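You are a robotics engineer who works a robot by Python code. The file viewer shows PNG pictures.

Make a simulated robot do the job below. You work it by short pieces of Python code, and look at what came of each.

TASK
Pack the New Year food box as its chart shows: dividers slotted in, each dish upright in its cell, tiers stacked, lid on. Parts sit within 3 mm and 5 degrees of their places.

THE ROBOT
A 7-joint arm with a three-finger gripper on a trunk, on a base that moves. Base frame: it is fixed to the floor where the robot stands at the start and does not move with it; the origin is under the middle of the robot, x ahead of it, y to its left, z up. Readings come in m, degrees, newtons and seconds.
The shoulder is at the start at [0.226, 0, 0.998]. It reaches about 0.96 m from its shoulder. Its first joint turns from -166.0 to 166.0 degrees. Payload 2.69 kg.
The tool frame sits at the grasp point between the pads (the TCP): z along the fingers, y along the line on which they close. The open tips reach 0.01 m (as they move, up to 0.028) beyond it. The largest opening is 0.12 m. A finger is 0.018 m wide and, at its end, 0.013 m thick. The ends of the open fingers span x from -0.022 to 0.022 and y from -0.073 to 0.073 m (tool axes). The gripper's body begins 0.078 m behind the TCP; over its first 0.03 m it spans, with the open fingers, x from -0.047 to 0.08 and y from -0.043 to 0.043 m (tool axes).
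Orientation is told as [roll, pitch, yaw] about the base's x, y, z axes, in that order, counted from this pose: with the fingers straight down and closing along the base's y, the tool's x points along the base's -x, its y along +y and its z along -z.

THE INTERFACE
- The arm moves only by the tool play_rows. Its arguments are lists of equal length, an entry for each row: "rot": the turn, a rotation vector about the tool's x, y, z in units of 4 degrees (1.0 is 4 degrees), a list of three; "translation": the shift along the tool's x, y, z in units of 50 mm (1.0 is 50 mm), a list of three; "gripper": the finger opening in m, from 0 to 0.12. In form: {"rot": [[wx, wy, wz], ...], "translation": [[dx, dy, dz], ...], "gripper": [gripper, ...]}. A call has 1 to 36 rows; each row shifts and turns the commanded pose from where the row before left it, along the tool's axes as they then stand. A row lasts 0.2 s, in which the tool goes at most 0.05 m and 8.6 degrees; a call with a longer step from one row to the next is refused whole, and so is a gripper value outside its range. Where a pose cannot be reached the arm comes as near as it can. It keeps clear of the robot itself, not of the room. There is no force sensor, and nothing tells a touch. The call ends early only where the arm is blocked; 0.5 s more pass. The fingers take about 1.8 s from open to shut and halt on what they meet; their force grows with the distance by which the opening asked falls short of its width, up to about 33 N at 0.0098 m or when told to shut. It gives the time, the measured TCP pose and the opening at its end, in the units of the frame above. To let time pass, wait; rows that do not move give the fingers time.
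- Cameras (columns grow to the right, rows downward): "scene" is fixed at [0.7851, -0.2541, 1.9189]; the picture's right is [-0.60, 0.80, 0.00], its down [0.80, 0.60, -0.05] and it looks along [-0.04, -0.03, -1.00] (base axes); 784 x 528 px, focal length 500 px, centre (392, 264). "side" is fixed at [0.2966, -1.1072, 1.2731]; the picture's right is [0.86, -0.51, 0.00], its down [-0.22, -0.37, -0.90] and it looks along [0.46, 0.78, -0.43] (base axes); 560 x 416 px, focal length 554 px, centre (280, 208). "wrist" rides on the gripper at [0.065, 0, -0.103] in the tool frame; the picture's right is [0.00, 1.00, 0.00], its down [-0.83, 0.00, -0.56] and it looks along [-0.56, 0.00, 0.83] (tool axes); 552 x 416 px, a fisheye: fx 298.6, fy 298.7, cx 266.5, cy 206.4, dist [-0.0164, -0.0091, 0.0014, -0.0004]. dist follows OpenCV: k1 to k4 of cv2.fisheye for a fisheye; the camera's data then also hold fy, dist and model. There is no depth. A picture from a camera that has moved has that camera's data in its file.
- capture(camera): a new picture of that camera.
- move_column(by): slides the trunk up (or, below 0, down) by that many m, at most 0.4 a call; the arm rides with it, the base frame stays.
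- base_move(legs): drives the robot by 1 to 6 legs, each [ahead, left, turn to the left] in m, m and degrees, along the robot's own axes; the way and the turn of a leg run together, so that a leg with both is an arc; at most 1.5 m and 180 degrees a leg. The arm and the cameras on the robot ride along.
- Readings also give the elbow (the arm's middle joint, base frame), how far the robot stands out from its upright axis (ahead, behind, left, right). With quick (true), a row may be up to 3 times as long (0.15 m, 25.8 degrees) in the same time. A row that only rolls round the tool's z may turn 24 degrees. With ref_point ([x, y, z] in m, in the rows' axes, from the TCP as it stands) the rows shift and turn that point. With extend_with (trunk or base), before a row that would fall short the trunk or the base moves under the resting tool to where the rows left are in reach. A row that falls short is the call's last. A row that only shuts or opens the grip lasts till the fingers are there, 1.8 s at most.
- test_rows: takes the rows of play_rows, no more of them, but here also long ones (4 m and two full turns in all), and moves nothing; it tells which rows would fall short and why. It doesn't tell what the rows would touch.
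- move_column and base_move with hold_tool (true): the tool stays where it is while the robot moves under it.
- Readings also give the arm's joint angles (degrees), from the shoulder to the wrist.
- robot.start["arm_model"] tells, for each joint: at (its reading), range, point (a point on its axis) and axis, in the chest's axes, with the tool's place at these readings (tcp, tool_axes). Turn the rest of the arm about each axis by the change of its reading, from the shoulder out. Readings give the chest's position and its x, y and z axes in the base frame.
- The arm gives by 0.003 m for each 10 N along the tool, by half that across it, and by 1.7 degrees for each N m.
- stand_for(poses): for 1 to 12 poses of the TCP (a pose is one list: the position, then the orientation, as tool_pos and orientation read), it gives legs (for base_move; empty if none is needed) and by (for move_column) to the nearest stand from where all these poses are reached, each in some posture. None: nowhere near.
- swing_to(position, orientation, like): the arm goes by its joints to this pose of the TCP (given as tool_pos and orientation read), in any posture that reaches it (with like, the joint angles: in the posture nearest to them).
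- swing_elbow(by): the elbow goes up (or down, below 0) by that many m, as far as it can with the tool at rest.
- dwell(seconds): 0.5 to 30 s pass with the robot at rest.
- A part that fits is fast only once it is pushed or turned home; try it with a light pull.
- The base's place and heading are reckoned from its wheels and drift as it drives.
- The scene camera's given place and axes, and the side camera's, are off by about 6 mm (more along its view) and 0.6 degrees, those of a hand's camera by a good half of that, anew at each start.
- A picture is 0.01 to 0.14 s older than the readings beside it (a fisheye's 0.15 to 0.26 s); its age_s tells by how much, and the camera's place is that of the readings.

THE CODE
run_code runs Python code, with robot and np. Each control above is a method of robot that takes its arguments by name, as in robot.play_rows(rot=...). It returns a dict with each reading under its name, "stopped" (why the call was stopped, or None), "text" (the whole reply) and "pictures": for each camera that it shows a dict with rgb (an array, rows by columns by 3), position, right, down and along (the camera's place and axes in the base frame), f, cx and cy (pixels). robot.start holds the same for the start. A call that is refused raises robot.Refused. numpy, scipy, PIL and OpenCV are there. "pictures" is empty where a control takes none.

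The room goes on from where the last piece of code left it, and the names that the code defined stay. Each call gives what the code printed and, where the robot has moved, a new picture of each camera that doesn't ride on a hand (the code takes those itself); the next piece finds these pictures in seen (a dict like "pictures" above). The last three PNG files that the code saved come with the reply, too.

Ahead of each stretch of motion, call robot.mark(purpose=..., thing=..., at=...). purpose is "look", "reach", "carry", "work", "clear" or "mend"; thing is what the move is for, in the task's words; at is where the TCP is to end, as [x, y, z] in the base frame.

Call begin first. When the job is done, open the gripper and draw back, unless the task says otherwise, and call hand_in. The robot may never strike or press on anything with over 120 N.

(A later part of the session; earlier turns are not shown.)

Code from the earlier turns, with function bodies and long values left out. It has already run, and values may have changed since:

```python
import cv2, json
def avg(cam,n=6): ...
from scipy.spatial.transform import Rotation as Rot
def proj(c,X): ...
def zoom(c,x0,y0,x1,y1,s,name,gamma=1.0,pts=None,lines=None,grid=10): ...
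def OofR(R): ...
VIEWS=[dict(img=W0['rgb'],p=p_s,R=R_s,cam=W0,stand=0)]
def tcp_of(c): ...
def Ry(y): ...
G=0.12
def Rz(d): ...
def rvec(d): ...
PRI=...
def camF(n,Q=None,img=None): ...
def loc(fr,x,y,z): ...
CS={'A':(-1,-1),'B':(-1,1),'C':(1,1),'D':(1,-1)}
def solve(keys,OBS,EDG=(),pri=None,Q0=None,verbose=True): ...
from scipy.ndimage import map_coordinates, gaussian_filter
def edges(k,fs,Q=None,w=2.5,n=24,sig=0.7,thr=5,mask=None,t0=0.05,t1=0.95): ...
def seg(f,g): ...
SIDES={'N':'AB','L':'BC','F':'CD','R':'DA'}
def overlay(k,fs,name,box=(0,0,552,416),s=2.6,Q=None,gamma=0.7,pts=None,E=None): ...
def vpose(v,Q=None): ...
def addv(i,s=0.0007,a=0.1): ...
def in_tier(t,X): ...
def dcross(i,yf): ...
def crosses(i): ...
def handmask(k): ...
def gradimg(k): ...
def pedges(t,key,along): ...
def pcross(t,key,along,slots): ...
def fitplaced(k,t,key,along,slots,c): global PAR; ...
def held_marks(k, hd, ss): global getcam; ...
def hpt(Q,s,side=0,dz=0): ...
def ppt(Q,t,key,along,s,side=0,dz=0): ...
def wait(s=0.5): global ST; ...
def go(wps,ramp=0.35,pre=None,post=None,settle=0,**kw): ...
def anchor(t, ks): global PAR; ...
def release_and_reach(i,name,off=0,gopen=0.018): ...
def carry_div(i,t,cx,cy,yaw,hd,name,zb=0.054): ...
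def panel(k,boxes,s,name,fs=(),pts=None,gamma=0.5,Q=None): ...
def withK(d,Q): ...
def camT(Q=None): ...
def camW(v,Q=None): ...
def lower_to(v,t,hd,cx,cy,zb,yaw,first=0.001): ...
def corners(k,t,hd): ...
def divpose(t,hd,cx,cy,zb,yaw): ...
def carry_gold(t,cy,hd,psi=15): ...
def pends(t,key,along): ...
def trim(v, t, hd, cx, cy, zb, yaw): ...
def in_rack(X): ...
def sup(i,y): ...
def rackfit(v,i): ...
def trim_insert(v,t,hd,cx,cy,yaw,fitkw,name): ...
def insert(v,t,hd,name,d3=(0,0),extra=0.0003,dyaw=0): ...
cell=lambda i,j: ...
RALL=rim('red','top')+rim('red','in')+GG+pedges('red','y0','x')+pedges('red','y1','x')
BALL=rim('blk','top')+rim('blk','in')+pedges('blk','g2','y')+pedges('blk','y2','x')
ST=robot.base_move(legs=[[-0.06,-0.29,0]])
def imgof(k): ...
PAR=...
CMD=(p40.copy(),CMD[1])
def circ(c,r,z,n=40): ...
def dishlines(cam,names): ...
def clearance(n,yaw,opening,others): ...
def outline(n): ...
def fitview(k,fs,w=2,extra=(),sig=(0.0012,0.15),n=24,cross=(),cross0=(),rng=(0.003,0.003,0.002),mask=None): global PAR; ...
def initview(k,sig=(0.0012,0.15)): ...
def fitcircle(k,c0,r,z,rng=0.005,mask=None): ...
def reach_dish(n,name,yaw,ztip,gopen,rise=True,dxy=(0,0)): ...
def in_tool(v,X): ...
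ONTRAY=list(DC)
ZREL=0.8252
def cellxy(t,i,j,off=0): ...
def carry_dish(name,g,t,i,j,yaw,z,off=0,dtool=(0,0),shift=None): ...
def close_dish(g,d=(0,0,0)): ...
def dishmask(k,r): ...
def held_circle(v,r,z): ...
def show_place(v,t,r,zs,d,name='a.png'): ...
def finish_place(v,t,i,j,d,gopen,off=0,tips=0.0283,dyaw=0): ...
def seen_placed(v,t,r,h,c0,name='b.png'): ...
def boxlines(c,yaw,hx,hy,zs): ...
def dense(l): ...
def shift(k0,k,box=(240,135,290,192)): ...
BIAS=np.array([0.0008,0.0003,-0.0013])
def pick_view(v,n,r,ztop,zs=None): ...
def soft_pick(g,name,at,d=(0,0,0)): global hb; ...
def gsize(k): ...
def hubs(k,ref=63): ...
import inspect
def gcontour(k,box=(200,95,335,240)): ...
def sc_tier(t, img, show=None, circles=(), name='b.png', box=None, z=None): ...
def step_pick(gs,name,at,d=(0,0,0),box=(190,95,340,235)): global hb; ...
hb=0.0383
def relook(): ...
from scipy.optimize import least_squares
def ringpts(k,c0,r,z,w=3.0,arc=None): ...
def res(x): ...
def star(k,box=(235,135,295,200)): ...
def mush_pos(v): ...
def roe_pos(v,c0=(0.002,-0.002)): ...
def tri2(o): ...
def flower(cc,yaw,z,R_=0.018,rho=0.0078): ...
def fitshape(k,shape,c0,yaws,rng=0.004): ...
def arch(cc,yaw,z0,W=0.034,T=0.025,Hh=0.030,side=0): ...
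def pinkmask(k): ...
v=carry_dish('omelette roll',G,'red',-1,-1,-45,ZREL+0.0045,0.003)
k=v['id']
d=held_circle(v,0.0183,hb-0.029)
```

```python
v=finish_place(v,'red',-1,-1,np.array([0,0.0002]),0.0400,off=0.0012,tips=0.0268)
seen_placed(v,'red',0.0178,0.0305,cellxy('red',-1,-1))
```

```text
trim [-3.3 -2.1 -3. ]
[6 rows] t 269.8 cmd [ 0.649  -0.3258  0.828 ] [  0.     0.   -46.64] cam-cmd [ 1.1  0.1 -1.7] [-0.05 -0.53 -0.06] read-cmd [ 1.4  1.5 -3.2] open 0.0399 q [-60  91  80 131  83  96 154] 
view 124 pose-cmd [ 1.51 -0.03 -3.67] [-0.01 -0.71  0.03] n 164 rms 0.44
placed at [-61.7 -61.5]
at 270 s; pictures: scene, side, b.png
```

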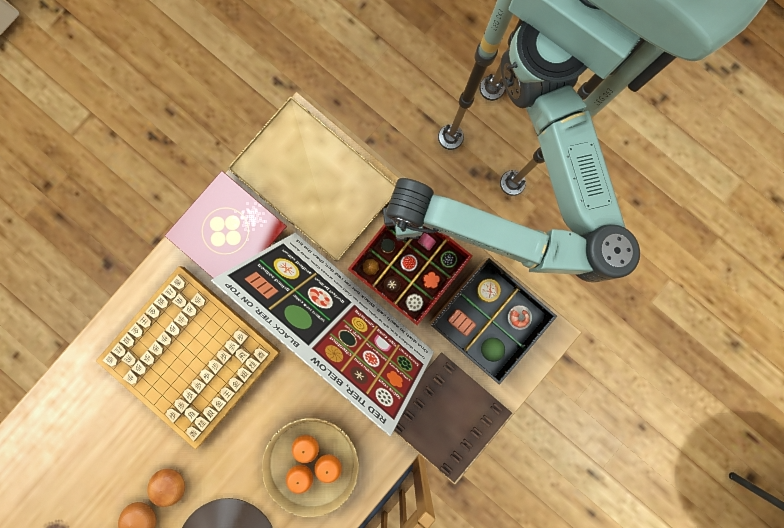

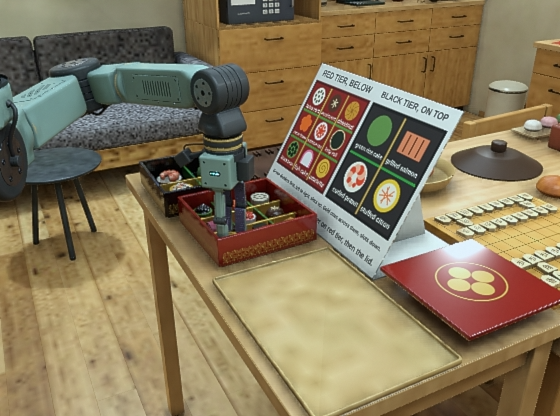

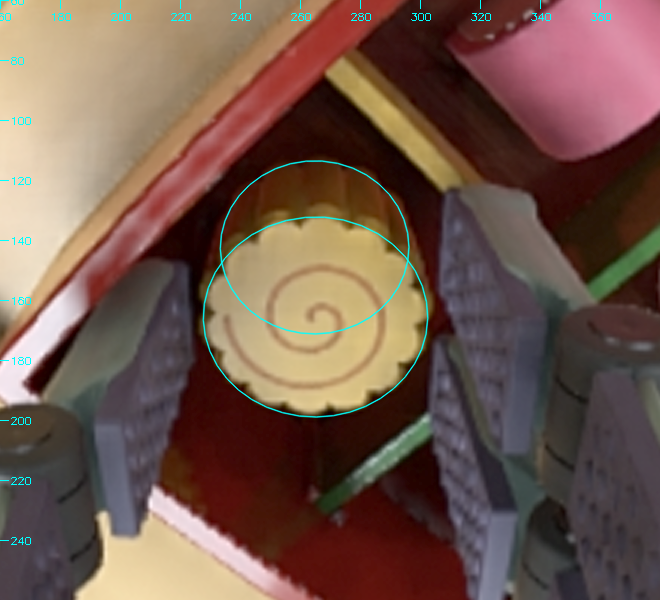

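```python
def tier_from(t,ks):
    out=[]
    for k in ks:
        p,R=vpose(VIEWS[k]); cp,cR=VIEWS[k]['cmd']; pc,Rc=tcp_of(VIEWS[k]['cam']); a_=Rot.from_matrix(Rc@R.T).as_rotvec(degrees=True)[2]
        c=Rz(a_)@(np.r_[PAR[t][:2],p[2]]-p)+cp; out.append([c[0],c[1],PAR[t][2]+a_,(cp-p)[2]])
    return np.array(out)
print(tier_from('blk',[67,68,73,74,79,80]).round(4)); print(tier_from('red',[85,86,92,93,98,99,104,112,113,117,118,123,124]).round(4))
```

```text
[[ 0.7042 -0.0439 -3.3799  0.0032]
 [ 0.7039 -0.0438 -3.6192  0.002 ]
 [ 0.7051 -0.0443 -3.4886  0.0034]
 [ 0.704  -0.0437 -3.4703  0.0027]
 [ 0.7051 -0.0437 -3.7332  0.0032]
 [ 0.7046 -0.0441 -3.9834  0.0027]]
[[ 0.7133 -0.2657 -1.7143  0.003 ]
 [ 0.7136 -0.2654 -1.8012  0.0026]
 [ 0.712  -0.2649 -1.6986  0.0029]
 [ 0.7129 -0.2656 -1.6589  0.0025]
 [ 0.7145 -0.2649 -1.7733  0.0033]
 [ 0.7138 -0.2653 -1.7784  0.0031]
 [ 0.7131 -0.2661 -1.6829  0.0024]
 [ 0.7123 -0.2656 -1.6352  0.0039]
 [ 0.7122 -0.2657 -1.6811  0.0037]
 [ 0.7124 -0.2661 -1.5661  0.0037]
 [ 0.7124 -0.2666 -1.7093  0.0033]
 [ 0.7124 -0.2662 -1.5794  0.0041]
 [ 0.7126 -0.2658 -1.7268  0.0037]]
at 270 s; pictures: none, as the robot has not moved
```

```python
def test_path(poses,g=0.02):
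    p,R=CMD; rot=[];tr=[]
    for q,Q in poses:
        q=np.array(q); tr.append((R.T@(q-p)/0.05).tolist()); rot.append((Rot.from_matrix(R.T@Q).as_rotvec(degrees=True)/4).tolist()); p,R=q,Q
    return robot.test_rows(rot=rot,translation=tr,gripper=[g]*len(rot))['text']
BLKc=np.array([0.7047,-0.0439,-3.6]); REDc=np.array([0.7125,-0.2658,-1.68])
GP=np.array([-0.0943,-0.0165]); pg=loc(BLKc,*GP,0.8105); pr=loc(REDc,*GP,0.8105+0.055); print(pg,pr)
Rg=Ry(86.6); Rr=Ry(88.5); tilt=rvec([0,-6,0])
print(test_path([([*CMD[0][:2],0.88],CMD[1]),(pg+[0,0,0.06],Rg),(pg,Rg),(pg+[0,0,0.08],tilt@Rg),(pr+[0,0,0.025],tilt@Rr),(pr,tilt@Rr)]))
```

```text
[ 0.60955004 -0.0544463   0.8105    ] [ 0.6177568  -0.27952828  0.8655    ]
every row is in reach
at 270 s; pictures: scene, side
```

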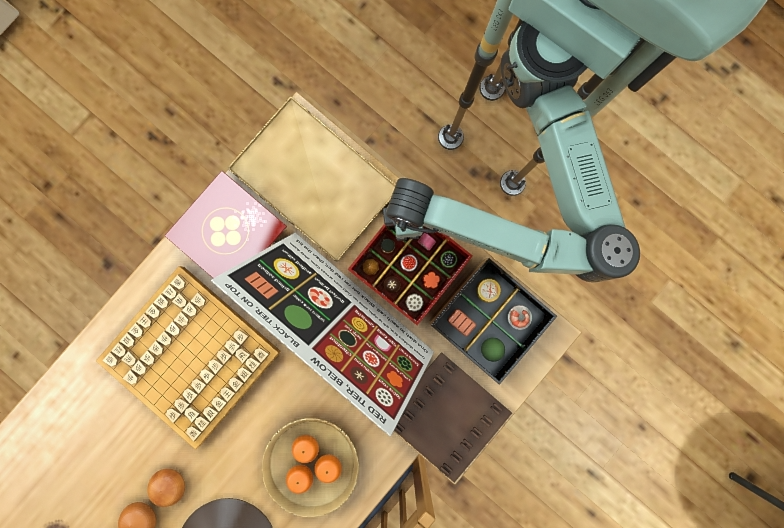

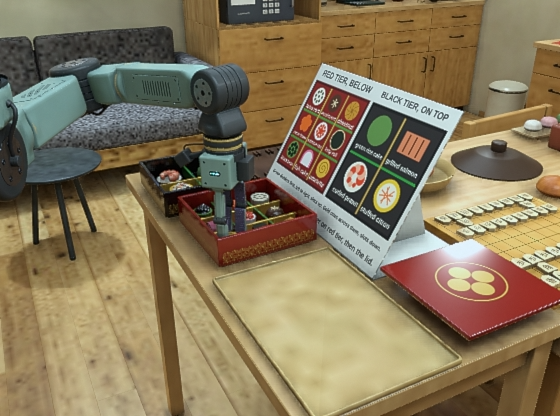

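```python
robot.mark(purpose='clear',thing='omelette roll',at=[CMD[0][0],CMD[0][1],0.88])
p=CMD[0]; robot.mark(purpose='reach',thing='black tier',at=(pg+BIAS).tolist())
w=[dict(p=p+[0,0,0.025],v=0.10,r=0.003),dict(p=[p[0],p[1],0.882],r=0.02),dict(p=[pg[0],pg[1],0.882],R=Rg,g=0.020,r=0.018),dict(p=pg+[0,0,0.025],v=0.12,r=0.002),dict(p=pg,v=0.06)]
v=go(w,settle=3); k=v['id']; print(k)
PAR['blk']=np.array([0.7047+0.0008,-0.0439+0.0003,-3.6])
fitview(k,BALL)
overlay(k,BALL,'a.png',s=2.4); p,R=vpose(v); print('tcp in tier',(in_tier('blk',p)*1000).round(1),'yaw',round(OofR(R)[2]-PAR['blk'][2],2),OofR(R))
sc=avg('scene',8); im=sc['rgb'] if isinstance(sc,dict) else sc
print(sc_tier('red',im,circles=[(i,j,0.018,0.797) for i in(-1,0,1) for j in(-1,0,1)]))
```

```text
[28 rows] t 275.5 cmd [ 0.6095 -0.0544  0.8105] [ 0.  -0.  86.6] cam-cmd [ 2.5  0.9 -4.9] [-0.34 -0.41 -0.21] read-cmd [ 3.5  0.2 -4.6] open 0.0201 q [-100   96   86  125   83   90   68] 
125
view 125 pose-cmd [ 2.76 -0.15 -5.94] [-0.08 -0.42  0.04] n 120 rms 0.39
tcp in tier [-92.3 -16.8  35.4] yaw 90.24 [-0.42412005  0.0558329  86.63761249]
[-0.8 -0.6]
at 276 s; pictures: scene, side, a.png, b.png
```

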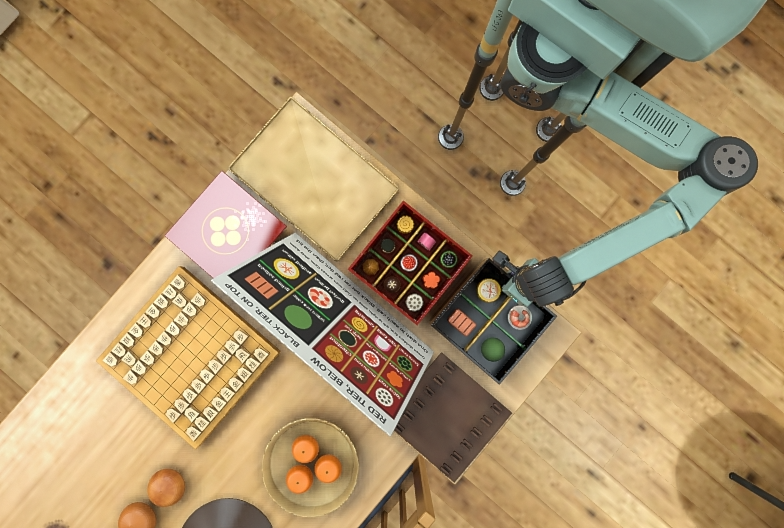

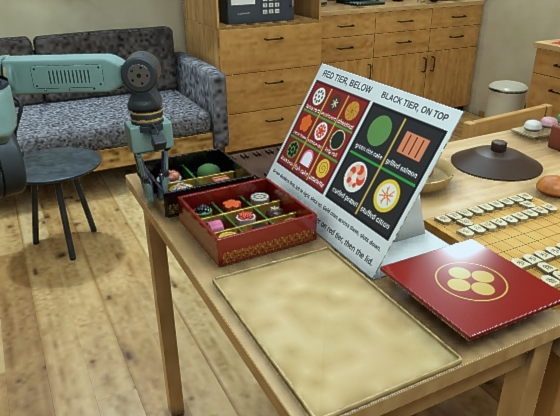

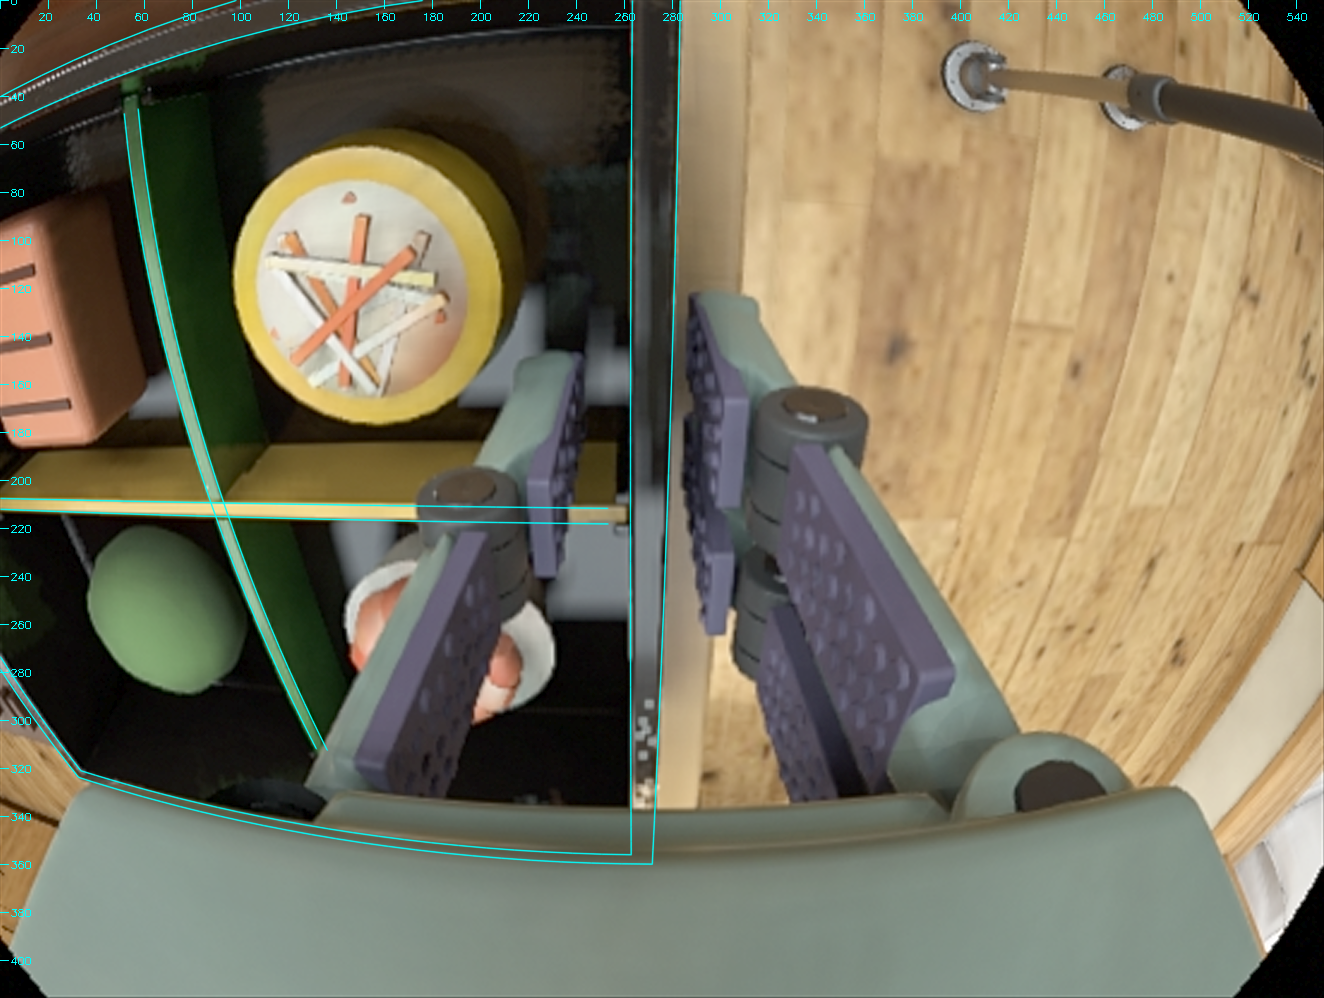

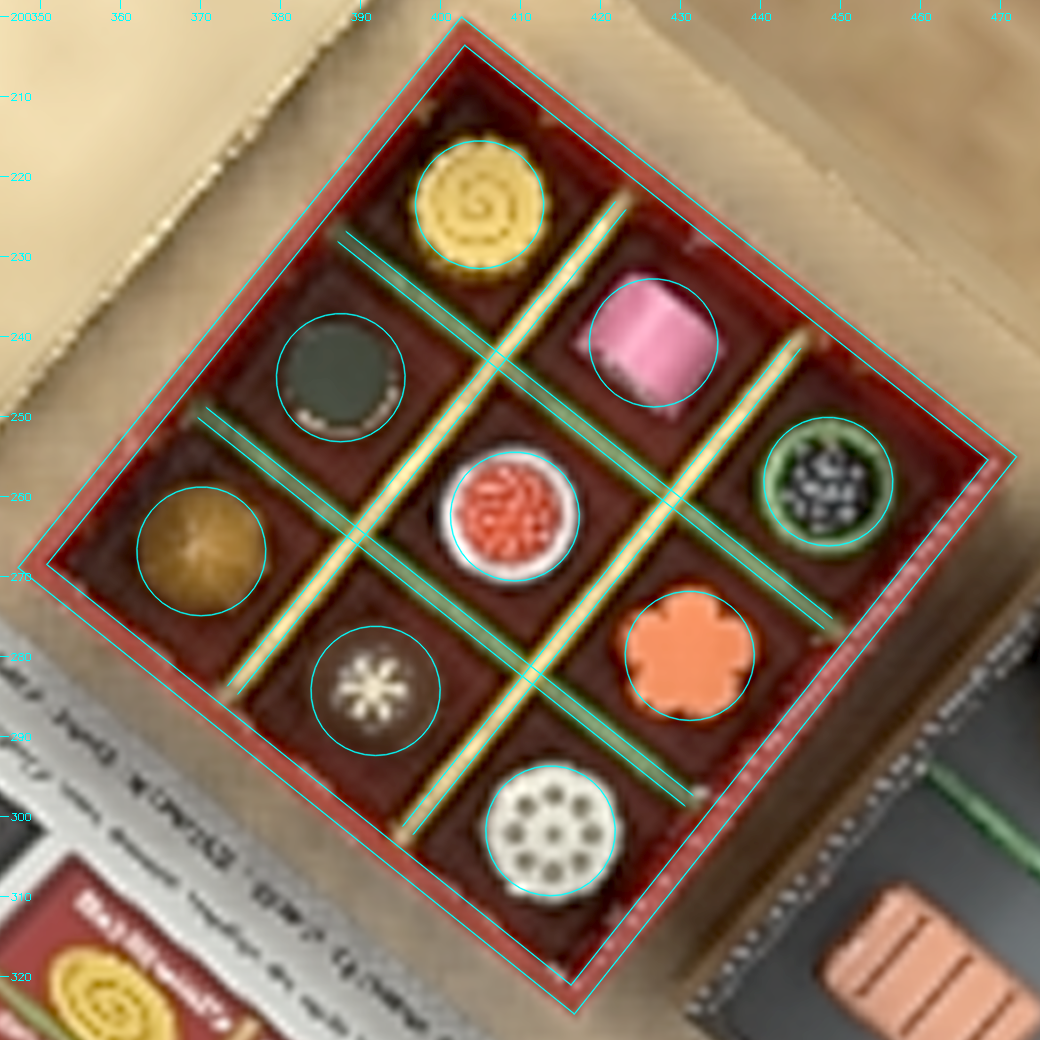

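```python
p,R=vpose(v); D=Rz(PAR['blk'][2])@(np.array([-0.0943,-0.0168,0.0372])-in_tier('blk',p)); print(D*1000)
v=go([dict(p=CMD[0]+D,R=Rz(-0.2)@CMD[1],v=0.02,g=0.013)],ramp=0.1,post=0.0,settle=2); kg=v['id']
def fit_held(k,T0=None,angles=np.arange(-2,9,0.25),rolls=(-1.5,-0.75,0,0.75,1.5)):
    # pose of the black tier (rim centre, axes) in the tool frame
    c=camT(); gx,gy=gradimg(k); mask=handmask(k)
    segs=[[Rz(-PAR['blk'][2])@(e-[*PAR['blk'][:2],PAR['zt'][0]]) for e in f(PAR)] for f in BALL]
    ts=np.linspace(.03,.97,40); X=np.concatenate([a+ts[:,None]*(b-a) for a,b in segs]); U=np.concatenate([np.tile(b-a,(40,1)) for a,b in segs])
    piv=np.array([-0.0943,-0.0168,-0.020]); R0=Ry(90).T; pt=np.array([0,0,0.028-0.020])
    def T(x): Q=R0@rvec(x[3:]); return Q,pt+R0@x[:3]-Q@piv
    def pn(x):
        Q,t=T(x); P=X@Q.T+t; p=proj(c,P); d=proj(c,P+1e-3*U@Q.T)-p; d/=np.linalg.norm(d,axis=1)[:,None]; n=np.c_[-d[:,1],d[:,0]]
        ok=(p[:,0]>6)&(p[:,0]<545)&(p[:,1]>6)&(p[:,1]<409); ok[ok]=mask[p[ok,1].astype(int),p[ok,0].astype(int)]==0; return p,n,ok
    def score(x):
        p,n,ok=pn(x); q=p[ok].astype(np.float32); GX=cv2.remap(gx.astype(np.float32),q[:,:1],q[:,1:],1)[:,0]; GY=cv2.remap(gy.astype(np.float32),q[:,:1],q[:,1:],1)[:,0]
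        return np.sqrt(np.minimum(np.linalg.norm(GX*n[ok,:1]+GY*n[ok,1:],axis=1),25)).mean()
    x0=np.zeros(6) if T0 is None else T0
    c_=[x0+np.array([0,dy,dz,r,a,0]) for a in angles for r in rolls for dz in(-.002,-.001,0,.001) for dy in(-.0007,0,.0007)]
    x=max(c_,key=score); im=gaussian_filter(imgof(k).astype(float),(0.6,0.6,0)); im=255*(im/255)**0.7
    for w in(2.5,2,1.5,1.5):
        p,n,ok=pn(x); s=np.arange(-w-.5,w+.51,0.25); q=p[:,None]+s[None,:,None]*n[:,None]
        pr=np.stack([map_coordinates(im[...,ch],[q[...,1],q[...,0]],order=1) for ch in range(3)],-1); g=np.linalg.norm(pr[:,4:]-pr[:,:-4],axis=2); i=g.argmax(1)
        ok&=(g.max(1)>5)&(i>0)&(i<g.shape[1]-1); ww=np.maximum(g-0.7*g.max(1,keepdims=True),0)*(np.abs(np.arange(g.shape[1])[None]-i[:,None])<=3); e=p+((ww*s[2:-2]).sum(1)/(ww.sum(1)+1e-9))[:,None]*n
        def r(y): Q,t=T(y); return ((proj(c,X[ok]@Q.T+t)-e[ok])*n[ok]).sum(1)/0.5
        so=least_squares(r,x,loss='soft_l1',x_scale=[.001]*3+[.5]*3); x=so.x
    Q,t=T(x); print('held',k,'shift mm',(x[:3]*1000).round(2),'rot deg',x[3:].round(2),'n',ok.sum(),'rms',(so.fun.std()/2).round(2))
    zoom(imgof(k),0,0,400,380,2.6,'a.png',0.7,lines=[proj(c,(a+ts[:,None]*(b-a))@Q.T+t) for a,b in segs],grid=20)
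    return x,Q,t
xg,Qg,tg_=fit_held(kg,angles=np.arange(-1.5,1.6,0.25),rolls=(-.5,0,.5))
robot.mark(purpose='carry',thing='black tier',at=(pr+BIAS).tolist())
CMDg=CMD; STg=ST
v=go([dict(p=CMD[0]+[0,0,0.015],v=0.03)],settle=4); x1,Q1,t1=fit_held(v['id'],xg)
sd=avg('side',6); zoom(sd,120,120,330,275,6,'b.png',0.7,grid=10)
```

```text
[-1.98272186  0.14509322  1.82930971]
[5 rows] t 277.1 cmd [ 0.6076 -0.0543  0.8123] [ 0.  -0.  86.4] cam-cmd [ 2.7  0.9 -4.7] [-0.36 -0.46 -0.35] read-cmd [ 3.2  1.5 -4.7] open 0.006 q [-100   96   86  125   83   90   69] 
held 126 shift mm [ 1.78 -0.69 -0.63] rot deg [1.01 0.99 0.6 ] n 198 rms 0.36
[9 rows] t 279.0 cmd [ 0.6076 -0.0543  0.8273] [ 0.  -0.  86.4] cam-cmd [ 1.7  1.5 -3.7] [-0.22 -0.14 -0.49] read-cmd [ 1.9  0.5 -4.7] open 0.006 q [-100   97   84  124   80   91   69] 
held 127 shift mm [ 2.29  0.75 -2.53] rot deg [ 0.27  1.15 -0.07] n 205 rms 0.41
at 279 s; pictures: scene, side, a.png, b.png
```

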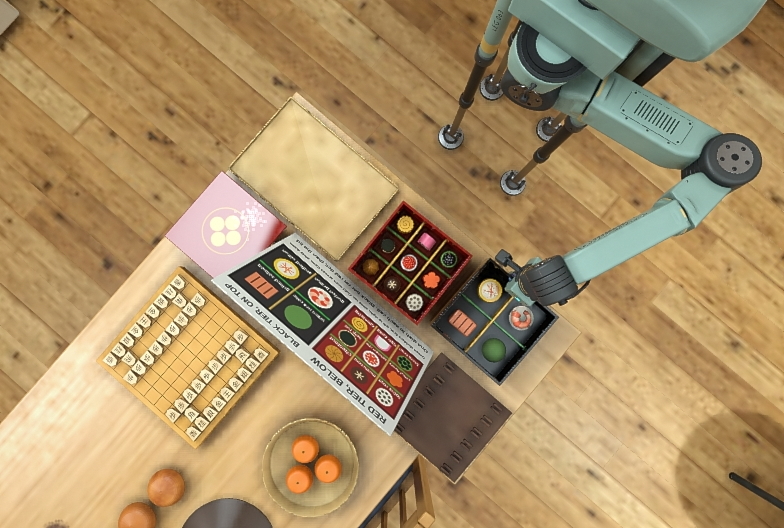

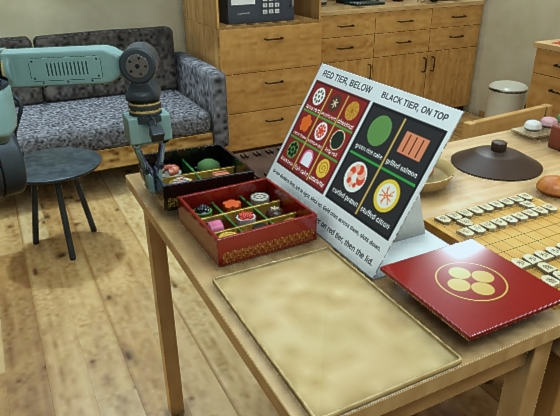

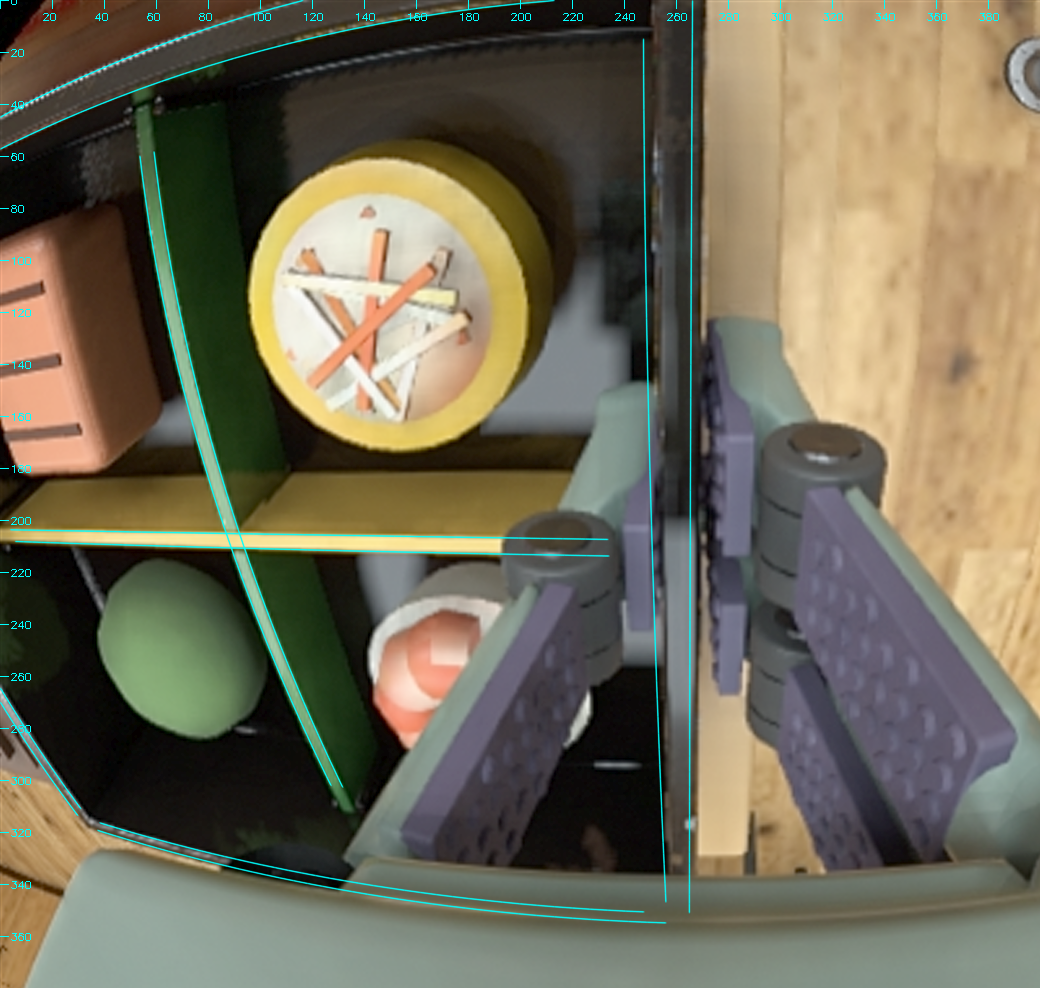

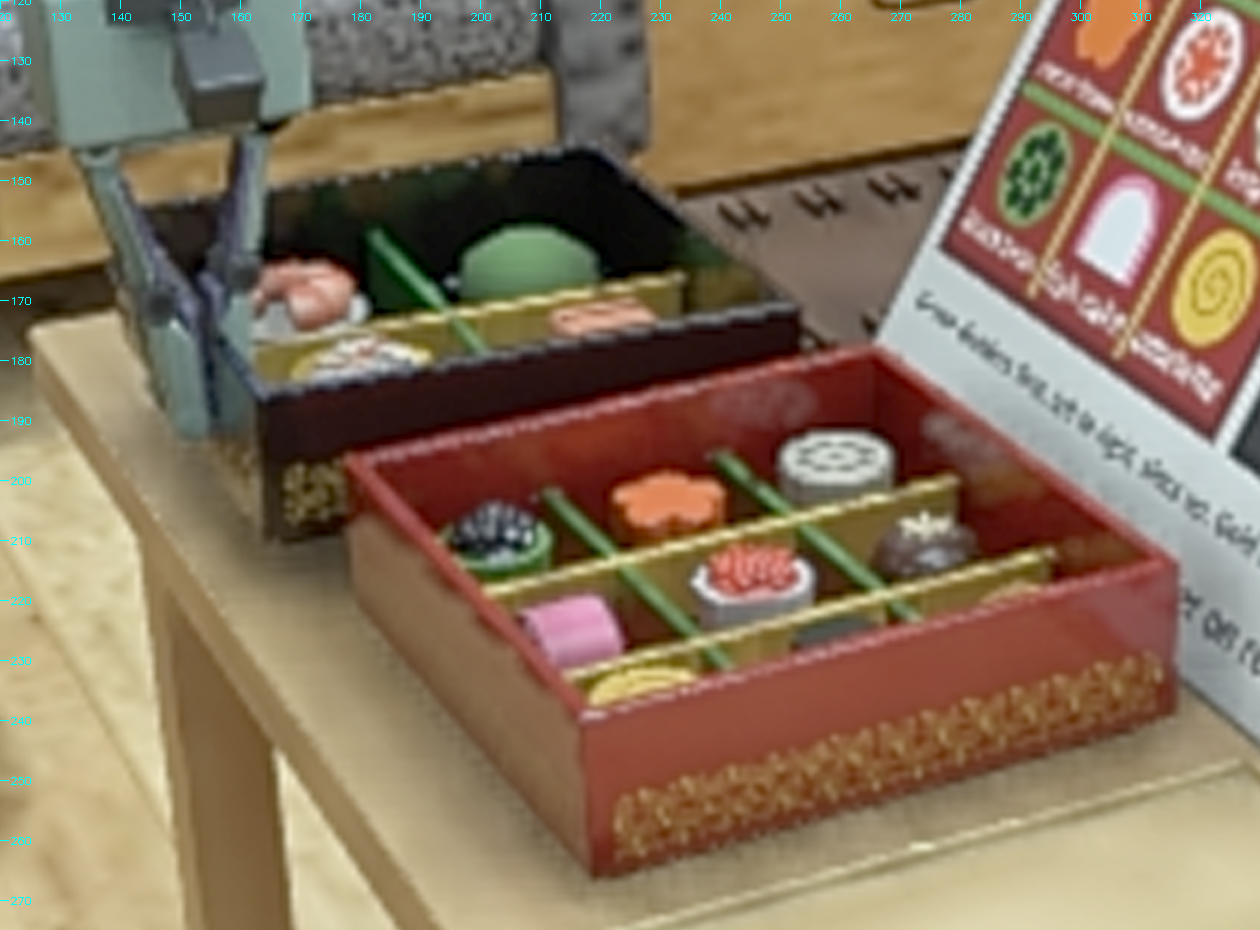

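```python
MH=np.zeros((416,552),np.uint8)
cv2.fillPoly(MH,[np.array([(226,148),(256,144),(258,243),(240,264),(225,282),(198,338),(126,338),(192,225),(189,196),(213,192)]),np.array([(267,118),(310,118),(345,165),(420,290),(552,320),(552,416),(0,416),(0,350),(30,322),(130,330),(280,330),(278,270),(267,268)])],1)
_handmask=handmask
def handmask(k): return MH if (not isinstance(k,str) and k>=126 and HOLD) else _handmask(k)
HOLD=True
xg,Qg,tg_=fit_held(kg,angles=np.arange(-1.5,2.1,0.25),rolls=(-.5,0,.5))
x1,Q1,t1=fit_held(127,np.array([0.0003,0,-0.001,0,0,0]),angles=np.arange(0,4,0.25),rolls=(-1,-.5,0,.5,1))
zoom(imgof(127),200,0,320,340,3,'b.png',0.5,grid=10)
```

```text
held 126 shift mm [ 0.84 -0.12 -0.61] rot deg [ 0.11  0.38 -0.  ] n 222 rms 0.44
held 127 shift mm [ 1.56  0.99 -2.43] rot deg [-0.27  0.72 -0.44] n 230 rms 0.45
at 279 s; pictures: a.png, b.png
```

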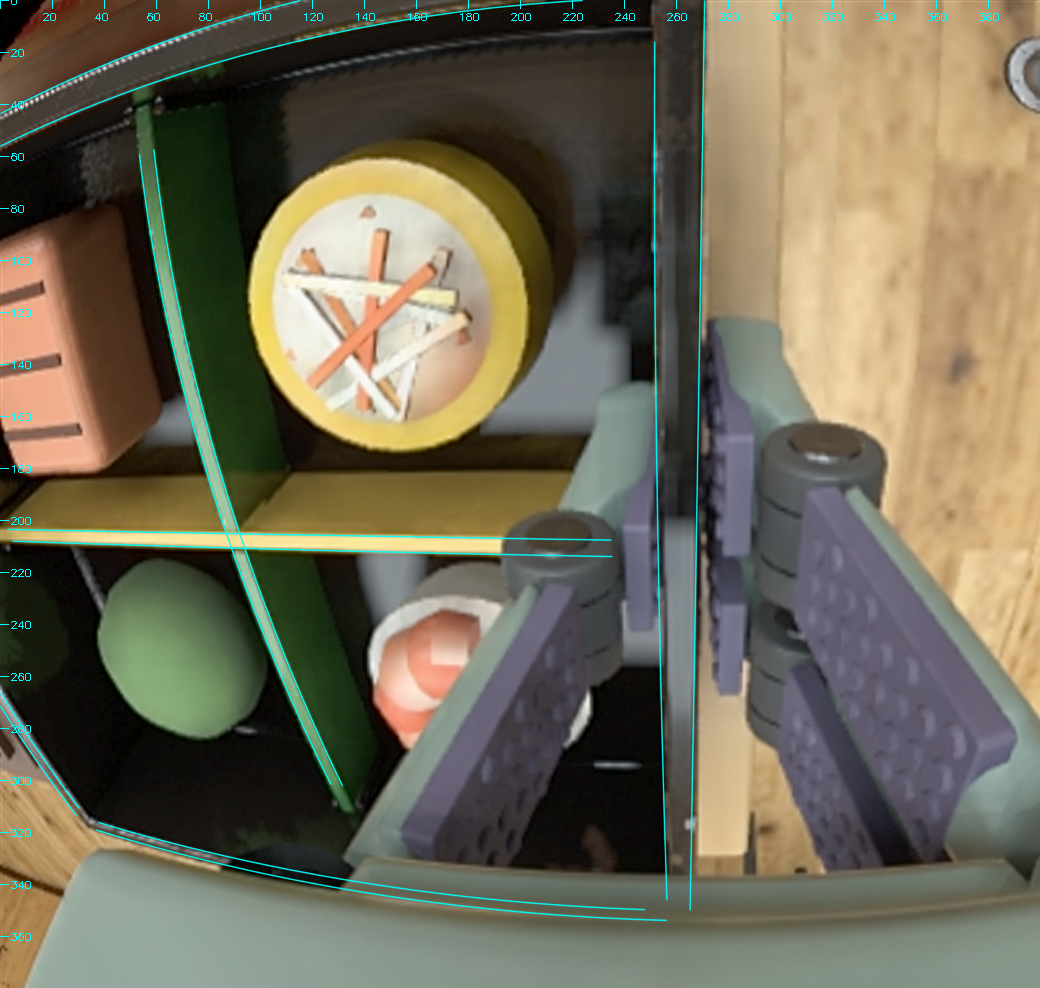

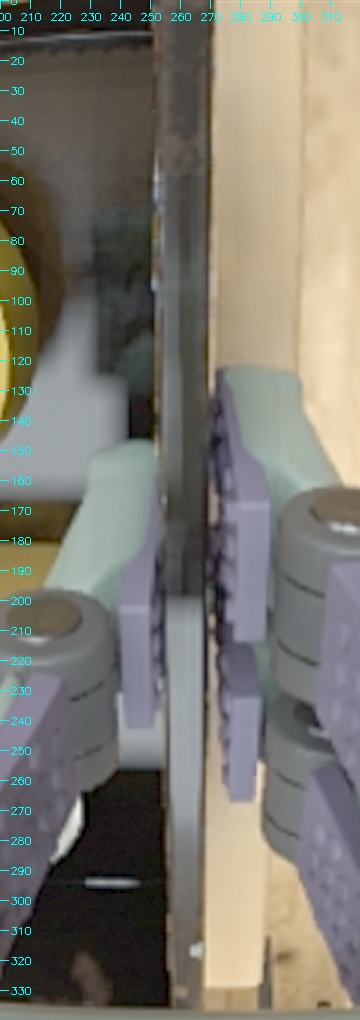

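```python
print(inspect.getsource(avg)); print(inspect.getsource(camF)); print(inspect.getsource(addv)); print({k:PRI[k] for k in ('sct','scr','sdt','sdr') if k in PRI}); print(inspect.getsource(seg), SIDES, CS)
for f in BALL: print([ (Rz(-PAR['blk'][2])@(e-[*PAR['blk'][:2],PAR['zt'][0]])*1000).round(1).tolist() for e in f(PAR)])
```

```text
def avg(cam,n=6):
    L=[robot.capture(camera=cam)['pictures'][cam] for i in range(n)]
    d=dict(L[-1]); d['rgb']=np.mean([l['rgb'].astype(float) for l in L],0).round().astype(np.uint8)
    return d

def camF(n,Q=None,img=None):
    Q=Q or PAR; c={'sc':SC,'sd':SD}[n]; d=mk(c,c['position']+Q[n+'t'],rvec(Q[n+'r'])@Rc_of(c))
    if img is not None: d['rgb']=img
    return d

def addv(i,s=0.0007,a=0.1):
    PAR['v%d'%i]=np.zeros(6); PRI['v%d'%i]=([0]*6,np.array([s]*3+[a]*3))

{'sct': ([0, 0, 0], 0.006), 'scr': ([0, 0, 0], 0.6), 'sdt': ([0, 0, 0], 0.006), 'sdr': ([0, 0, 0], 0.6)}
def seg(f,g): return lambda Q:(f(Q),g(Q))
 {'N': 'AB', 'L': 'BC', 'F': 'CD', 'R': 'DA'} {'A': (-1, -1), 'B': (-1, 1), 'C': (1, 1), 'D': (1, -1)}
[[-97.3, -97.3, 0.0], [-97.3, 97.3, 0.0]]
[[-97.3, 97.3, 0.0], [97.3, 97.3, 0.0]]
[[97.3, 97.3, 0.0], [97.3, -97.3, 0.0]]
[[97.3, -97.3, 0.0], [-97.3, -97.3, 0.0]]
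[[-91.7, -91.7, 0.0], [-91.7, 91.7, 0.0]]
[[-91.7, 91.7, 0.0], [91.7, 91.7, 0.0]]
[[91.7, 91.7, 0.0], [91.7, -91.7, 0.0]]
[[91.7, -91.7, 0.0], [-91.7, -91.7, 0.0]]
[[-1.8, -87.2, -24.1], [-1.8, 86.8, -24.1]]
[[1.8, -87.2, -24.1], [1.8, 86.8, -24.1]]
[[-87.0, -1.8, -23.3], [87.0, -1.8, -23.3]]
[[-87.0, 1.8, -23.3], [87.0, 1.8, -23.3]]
at 279 s; pictures: none, as the robot has not moved
```

```python
def P6(key,x,y,z):
    def f(Q):
        b=Q[key]; z_=z(Q) if callable(z) else z
        return Rz(b[5])@rvec([b[3],b[4],0])@np.array([x,y,z_])+b[:3]
    return f
def sq(key,h,z,sides='NLFR'):
    return [seg(P6(key,CS[SIDES[s][0]][0]*h,CS[SIDES[s][0]][1]*h,z),P6(key,CS[SIDES[s][1]][0]*h,CS[SIDES[s][1]][1]*h,z)) for s in sides]
hw=lambda Q:-Q['hw'][0]
def vert(key,cs): return [seg(P6(key,CS[c][0]*0.0973,CS[c][1]*0.0973,-0.003),P6(key,CS[c][0]*0.0973,CS[c][1]*0.0973,lambda Q:0.003-Q['hw'][0])) for c in cs]
def divs(key,offs):
    o=[]
    for a in offs:
        for s in(-1,1): o+=[seg(P6(key,a+s*.0018,-.087,-.0241),P6(key,a+s*.0018,.087,-.0241)),seg(P6(key,-.087,a+s*.0018,-.0233),P6(key,.087,a+s*.0018,-.0233))]
    return o
PAR['hw']=np.array([0.0545]); PRI['hw']=([0.0545],0.002)
PAR['R6']=np.array([0.7141,-0.2658,0.8185,0,0,-1.66]); PRI['R6']=(PAR['R6'].copy(),np.array([1e-5,1e-5,1e-5,1e-3,1e-3,1e-3]))
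SCn=avg('scene',10); SDn=avg('side',10); SC0,SD0=SCn,SDn
PAR0=dict(PAR)
def poly_mask(shape,polys):
    m=np.zeros(shape[:2],np.uint8)
    for p in polys: cv2.fillPoly(m,[np.array(p,np.int32)],1)
    return m
Rsc=sq('R6',.0973,0)+sq('R6',.0917,0)+divs('R6',(-.0313,.0313))
Rsd=sq('R6',.0973,0)+sq('R6',.0917,0,'NR')+vert('R6','ABD')+sq('R6',.0973,hw,'NR')
PAR['sct']=PAR['sct']+0; 
for it,w in enumerate((2.5,1.5,1.5,1.2)):
    E=edges('sc',Rsc,w=min(w,1.3),n=20,sig=0.4)+edges('sd',Rsd,w=w,n=16,sig=0.4)
    pri=dict(PRI); pri.update(sct=(PAR0['sct'],np.array([.003,.003,.0005])),scr=(PAR0['scr'],np.array([.01,.01,.3])),sdt=(PAR0['sdt'],0.003),sdr=(PAR0['sdr'],0.1))
    PAR=solve(['sct','scr','sdt','sdr','hw'],[],E,pri=pri,verbose=it==3)
overlay('sd',Rsd,'a.png',box=(120,120,330,275),s=6); overlay('sc',Rsc,'b.png',box=(340,190,570,395),s=5)
```

```text
rms 0.97
  sct [-0.0001 -0.0033 -0.0062] +- [0.0002 0.0002 0.0005]
  scr [-0.1702 -0.022  -0.2037] +- [0.01   0.01   0.0769]
  sdt [ 0.0008  0.0076 -0.0037] +- [0.0013 0.0011 0.0019]
  sdr [-0.4055  0.2002 -0.235 ] +- [0.0961 0.1001 0.0644]
  hw [0.0539] +- [0.0003]
at 279 s; pictures: a.png, b.png
```

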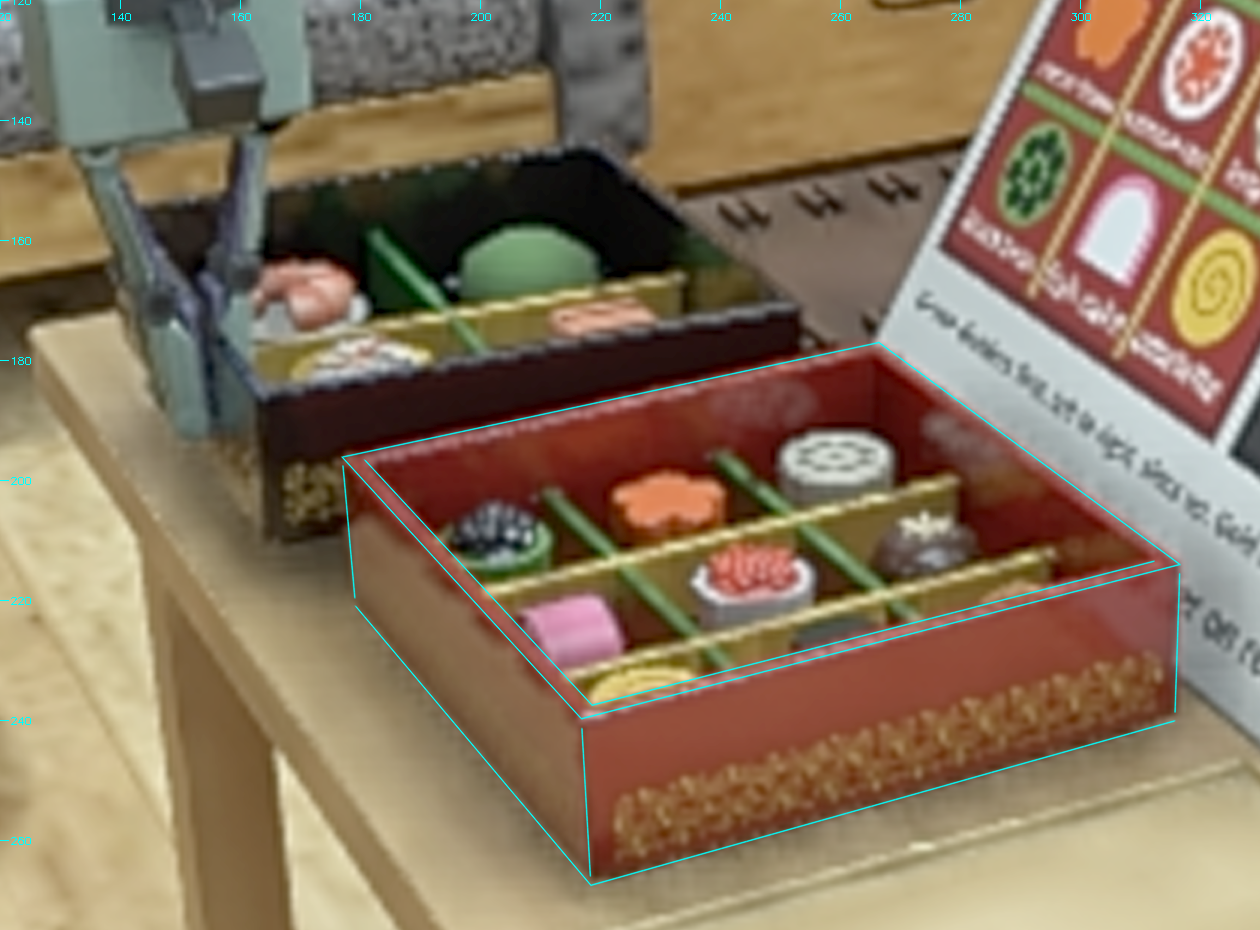

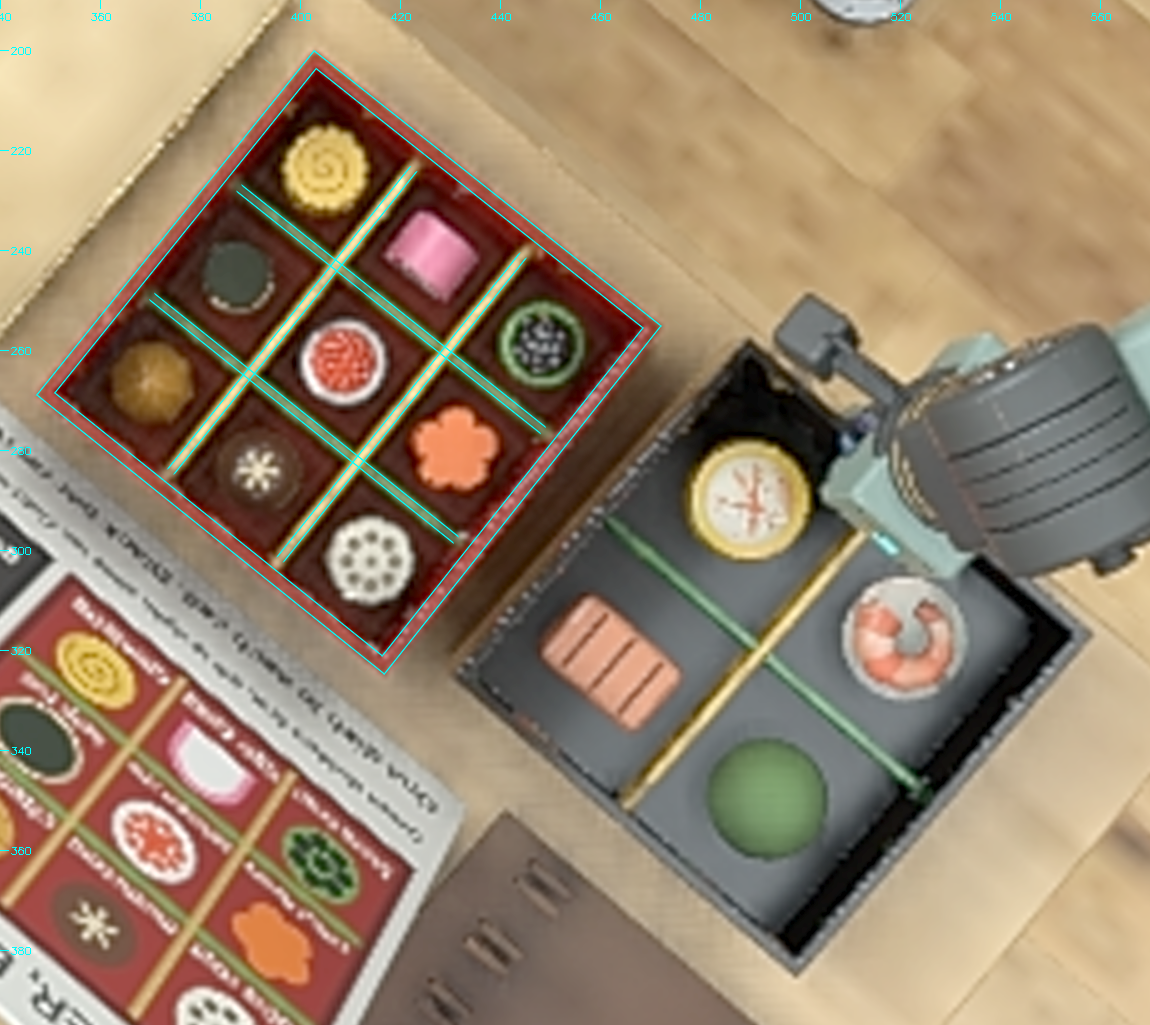

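```python
PAR['sdt'],PAR['sdr']=PAR0['sdt'],PAR0['sdr']
tgt=np.r_[np.array([0.7141,-0.2658])-(Rz(-1.66)@[0.0950,0.0173,0])[:2]-[0.0015,0.0015]-[0.0025,0.0003],0.882]; Rh=rvec([-0.3,0,0])@Ry(88.6); p=CMD[0]
robot.mark(purpose='carry',thing='black tier',at=(tgt+[0.004,0.002,-0.018]).tolist())
w=[dict(p=[p[0],p[1],0.897],v=0.09,r=0.012),dict(p=[tgt[0],tgt[1],0.897],R=Rh,v=0.13,r=0.01),dict(p=tgt,v=0.04)]
v=go(w,ramp=0.5,settle=4); x2,Q2,t2=fit_held(v['id'],x1,angles=np.arange(-1,1.6,0.25),rolls=(-1,-.5,0,.5))
SCn=avg('scene',10); SDn=avg('side',10)
zoom(SDn,140,110,340,280,6,'b.png',0.7,grid=10); zoom(SCn,335,180,495,340,7,'c.png',0.7,grid=10)
```

```text
[21 rows] t 283.3 cmd [ 0.6146 -0.2821  0.882 ] [-0.01  0.3  88.6 ] cam-cmd [ 0.6  0.6 -3. ] [-0.35 -0.07 -0.39] read-cmd [ 0.3  0.2 -3.4] open 0.006 q [-73 106  75 135  68  88  28] 
held 128 shift mm [ 1.51  1.1  -1.94] rot deg [-0.32  1.   -0.53] n 226 rms 0.44
at 283 s; pictures: scene, side, a.png, b.png, c.png
```

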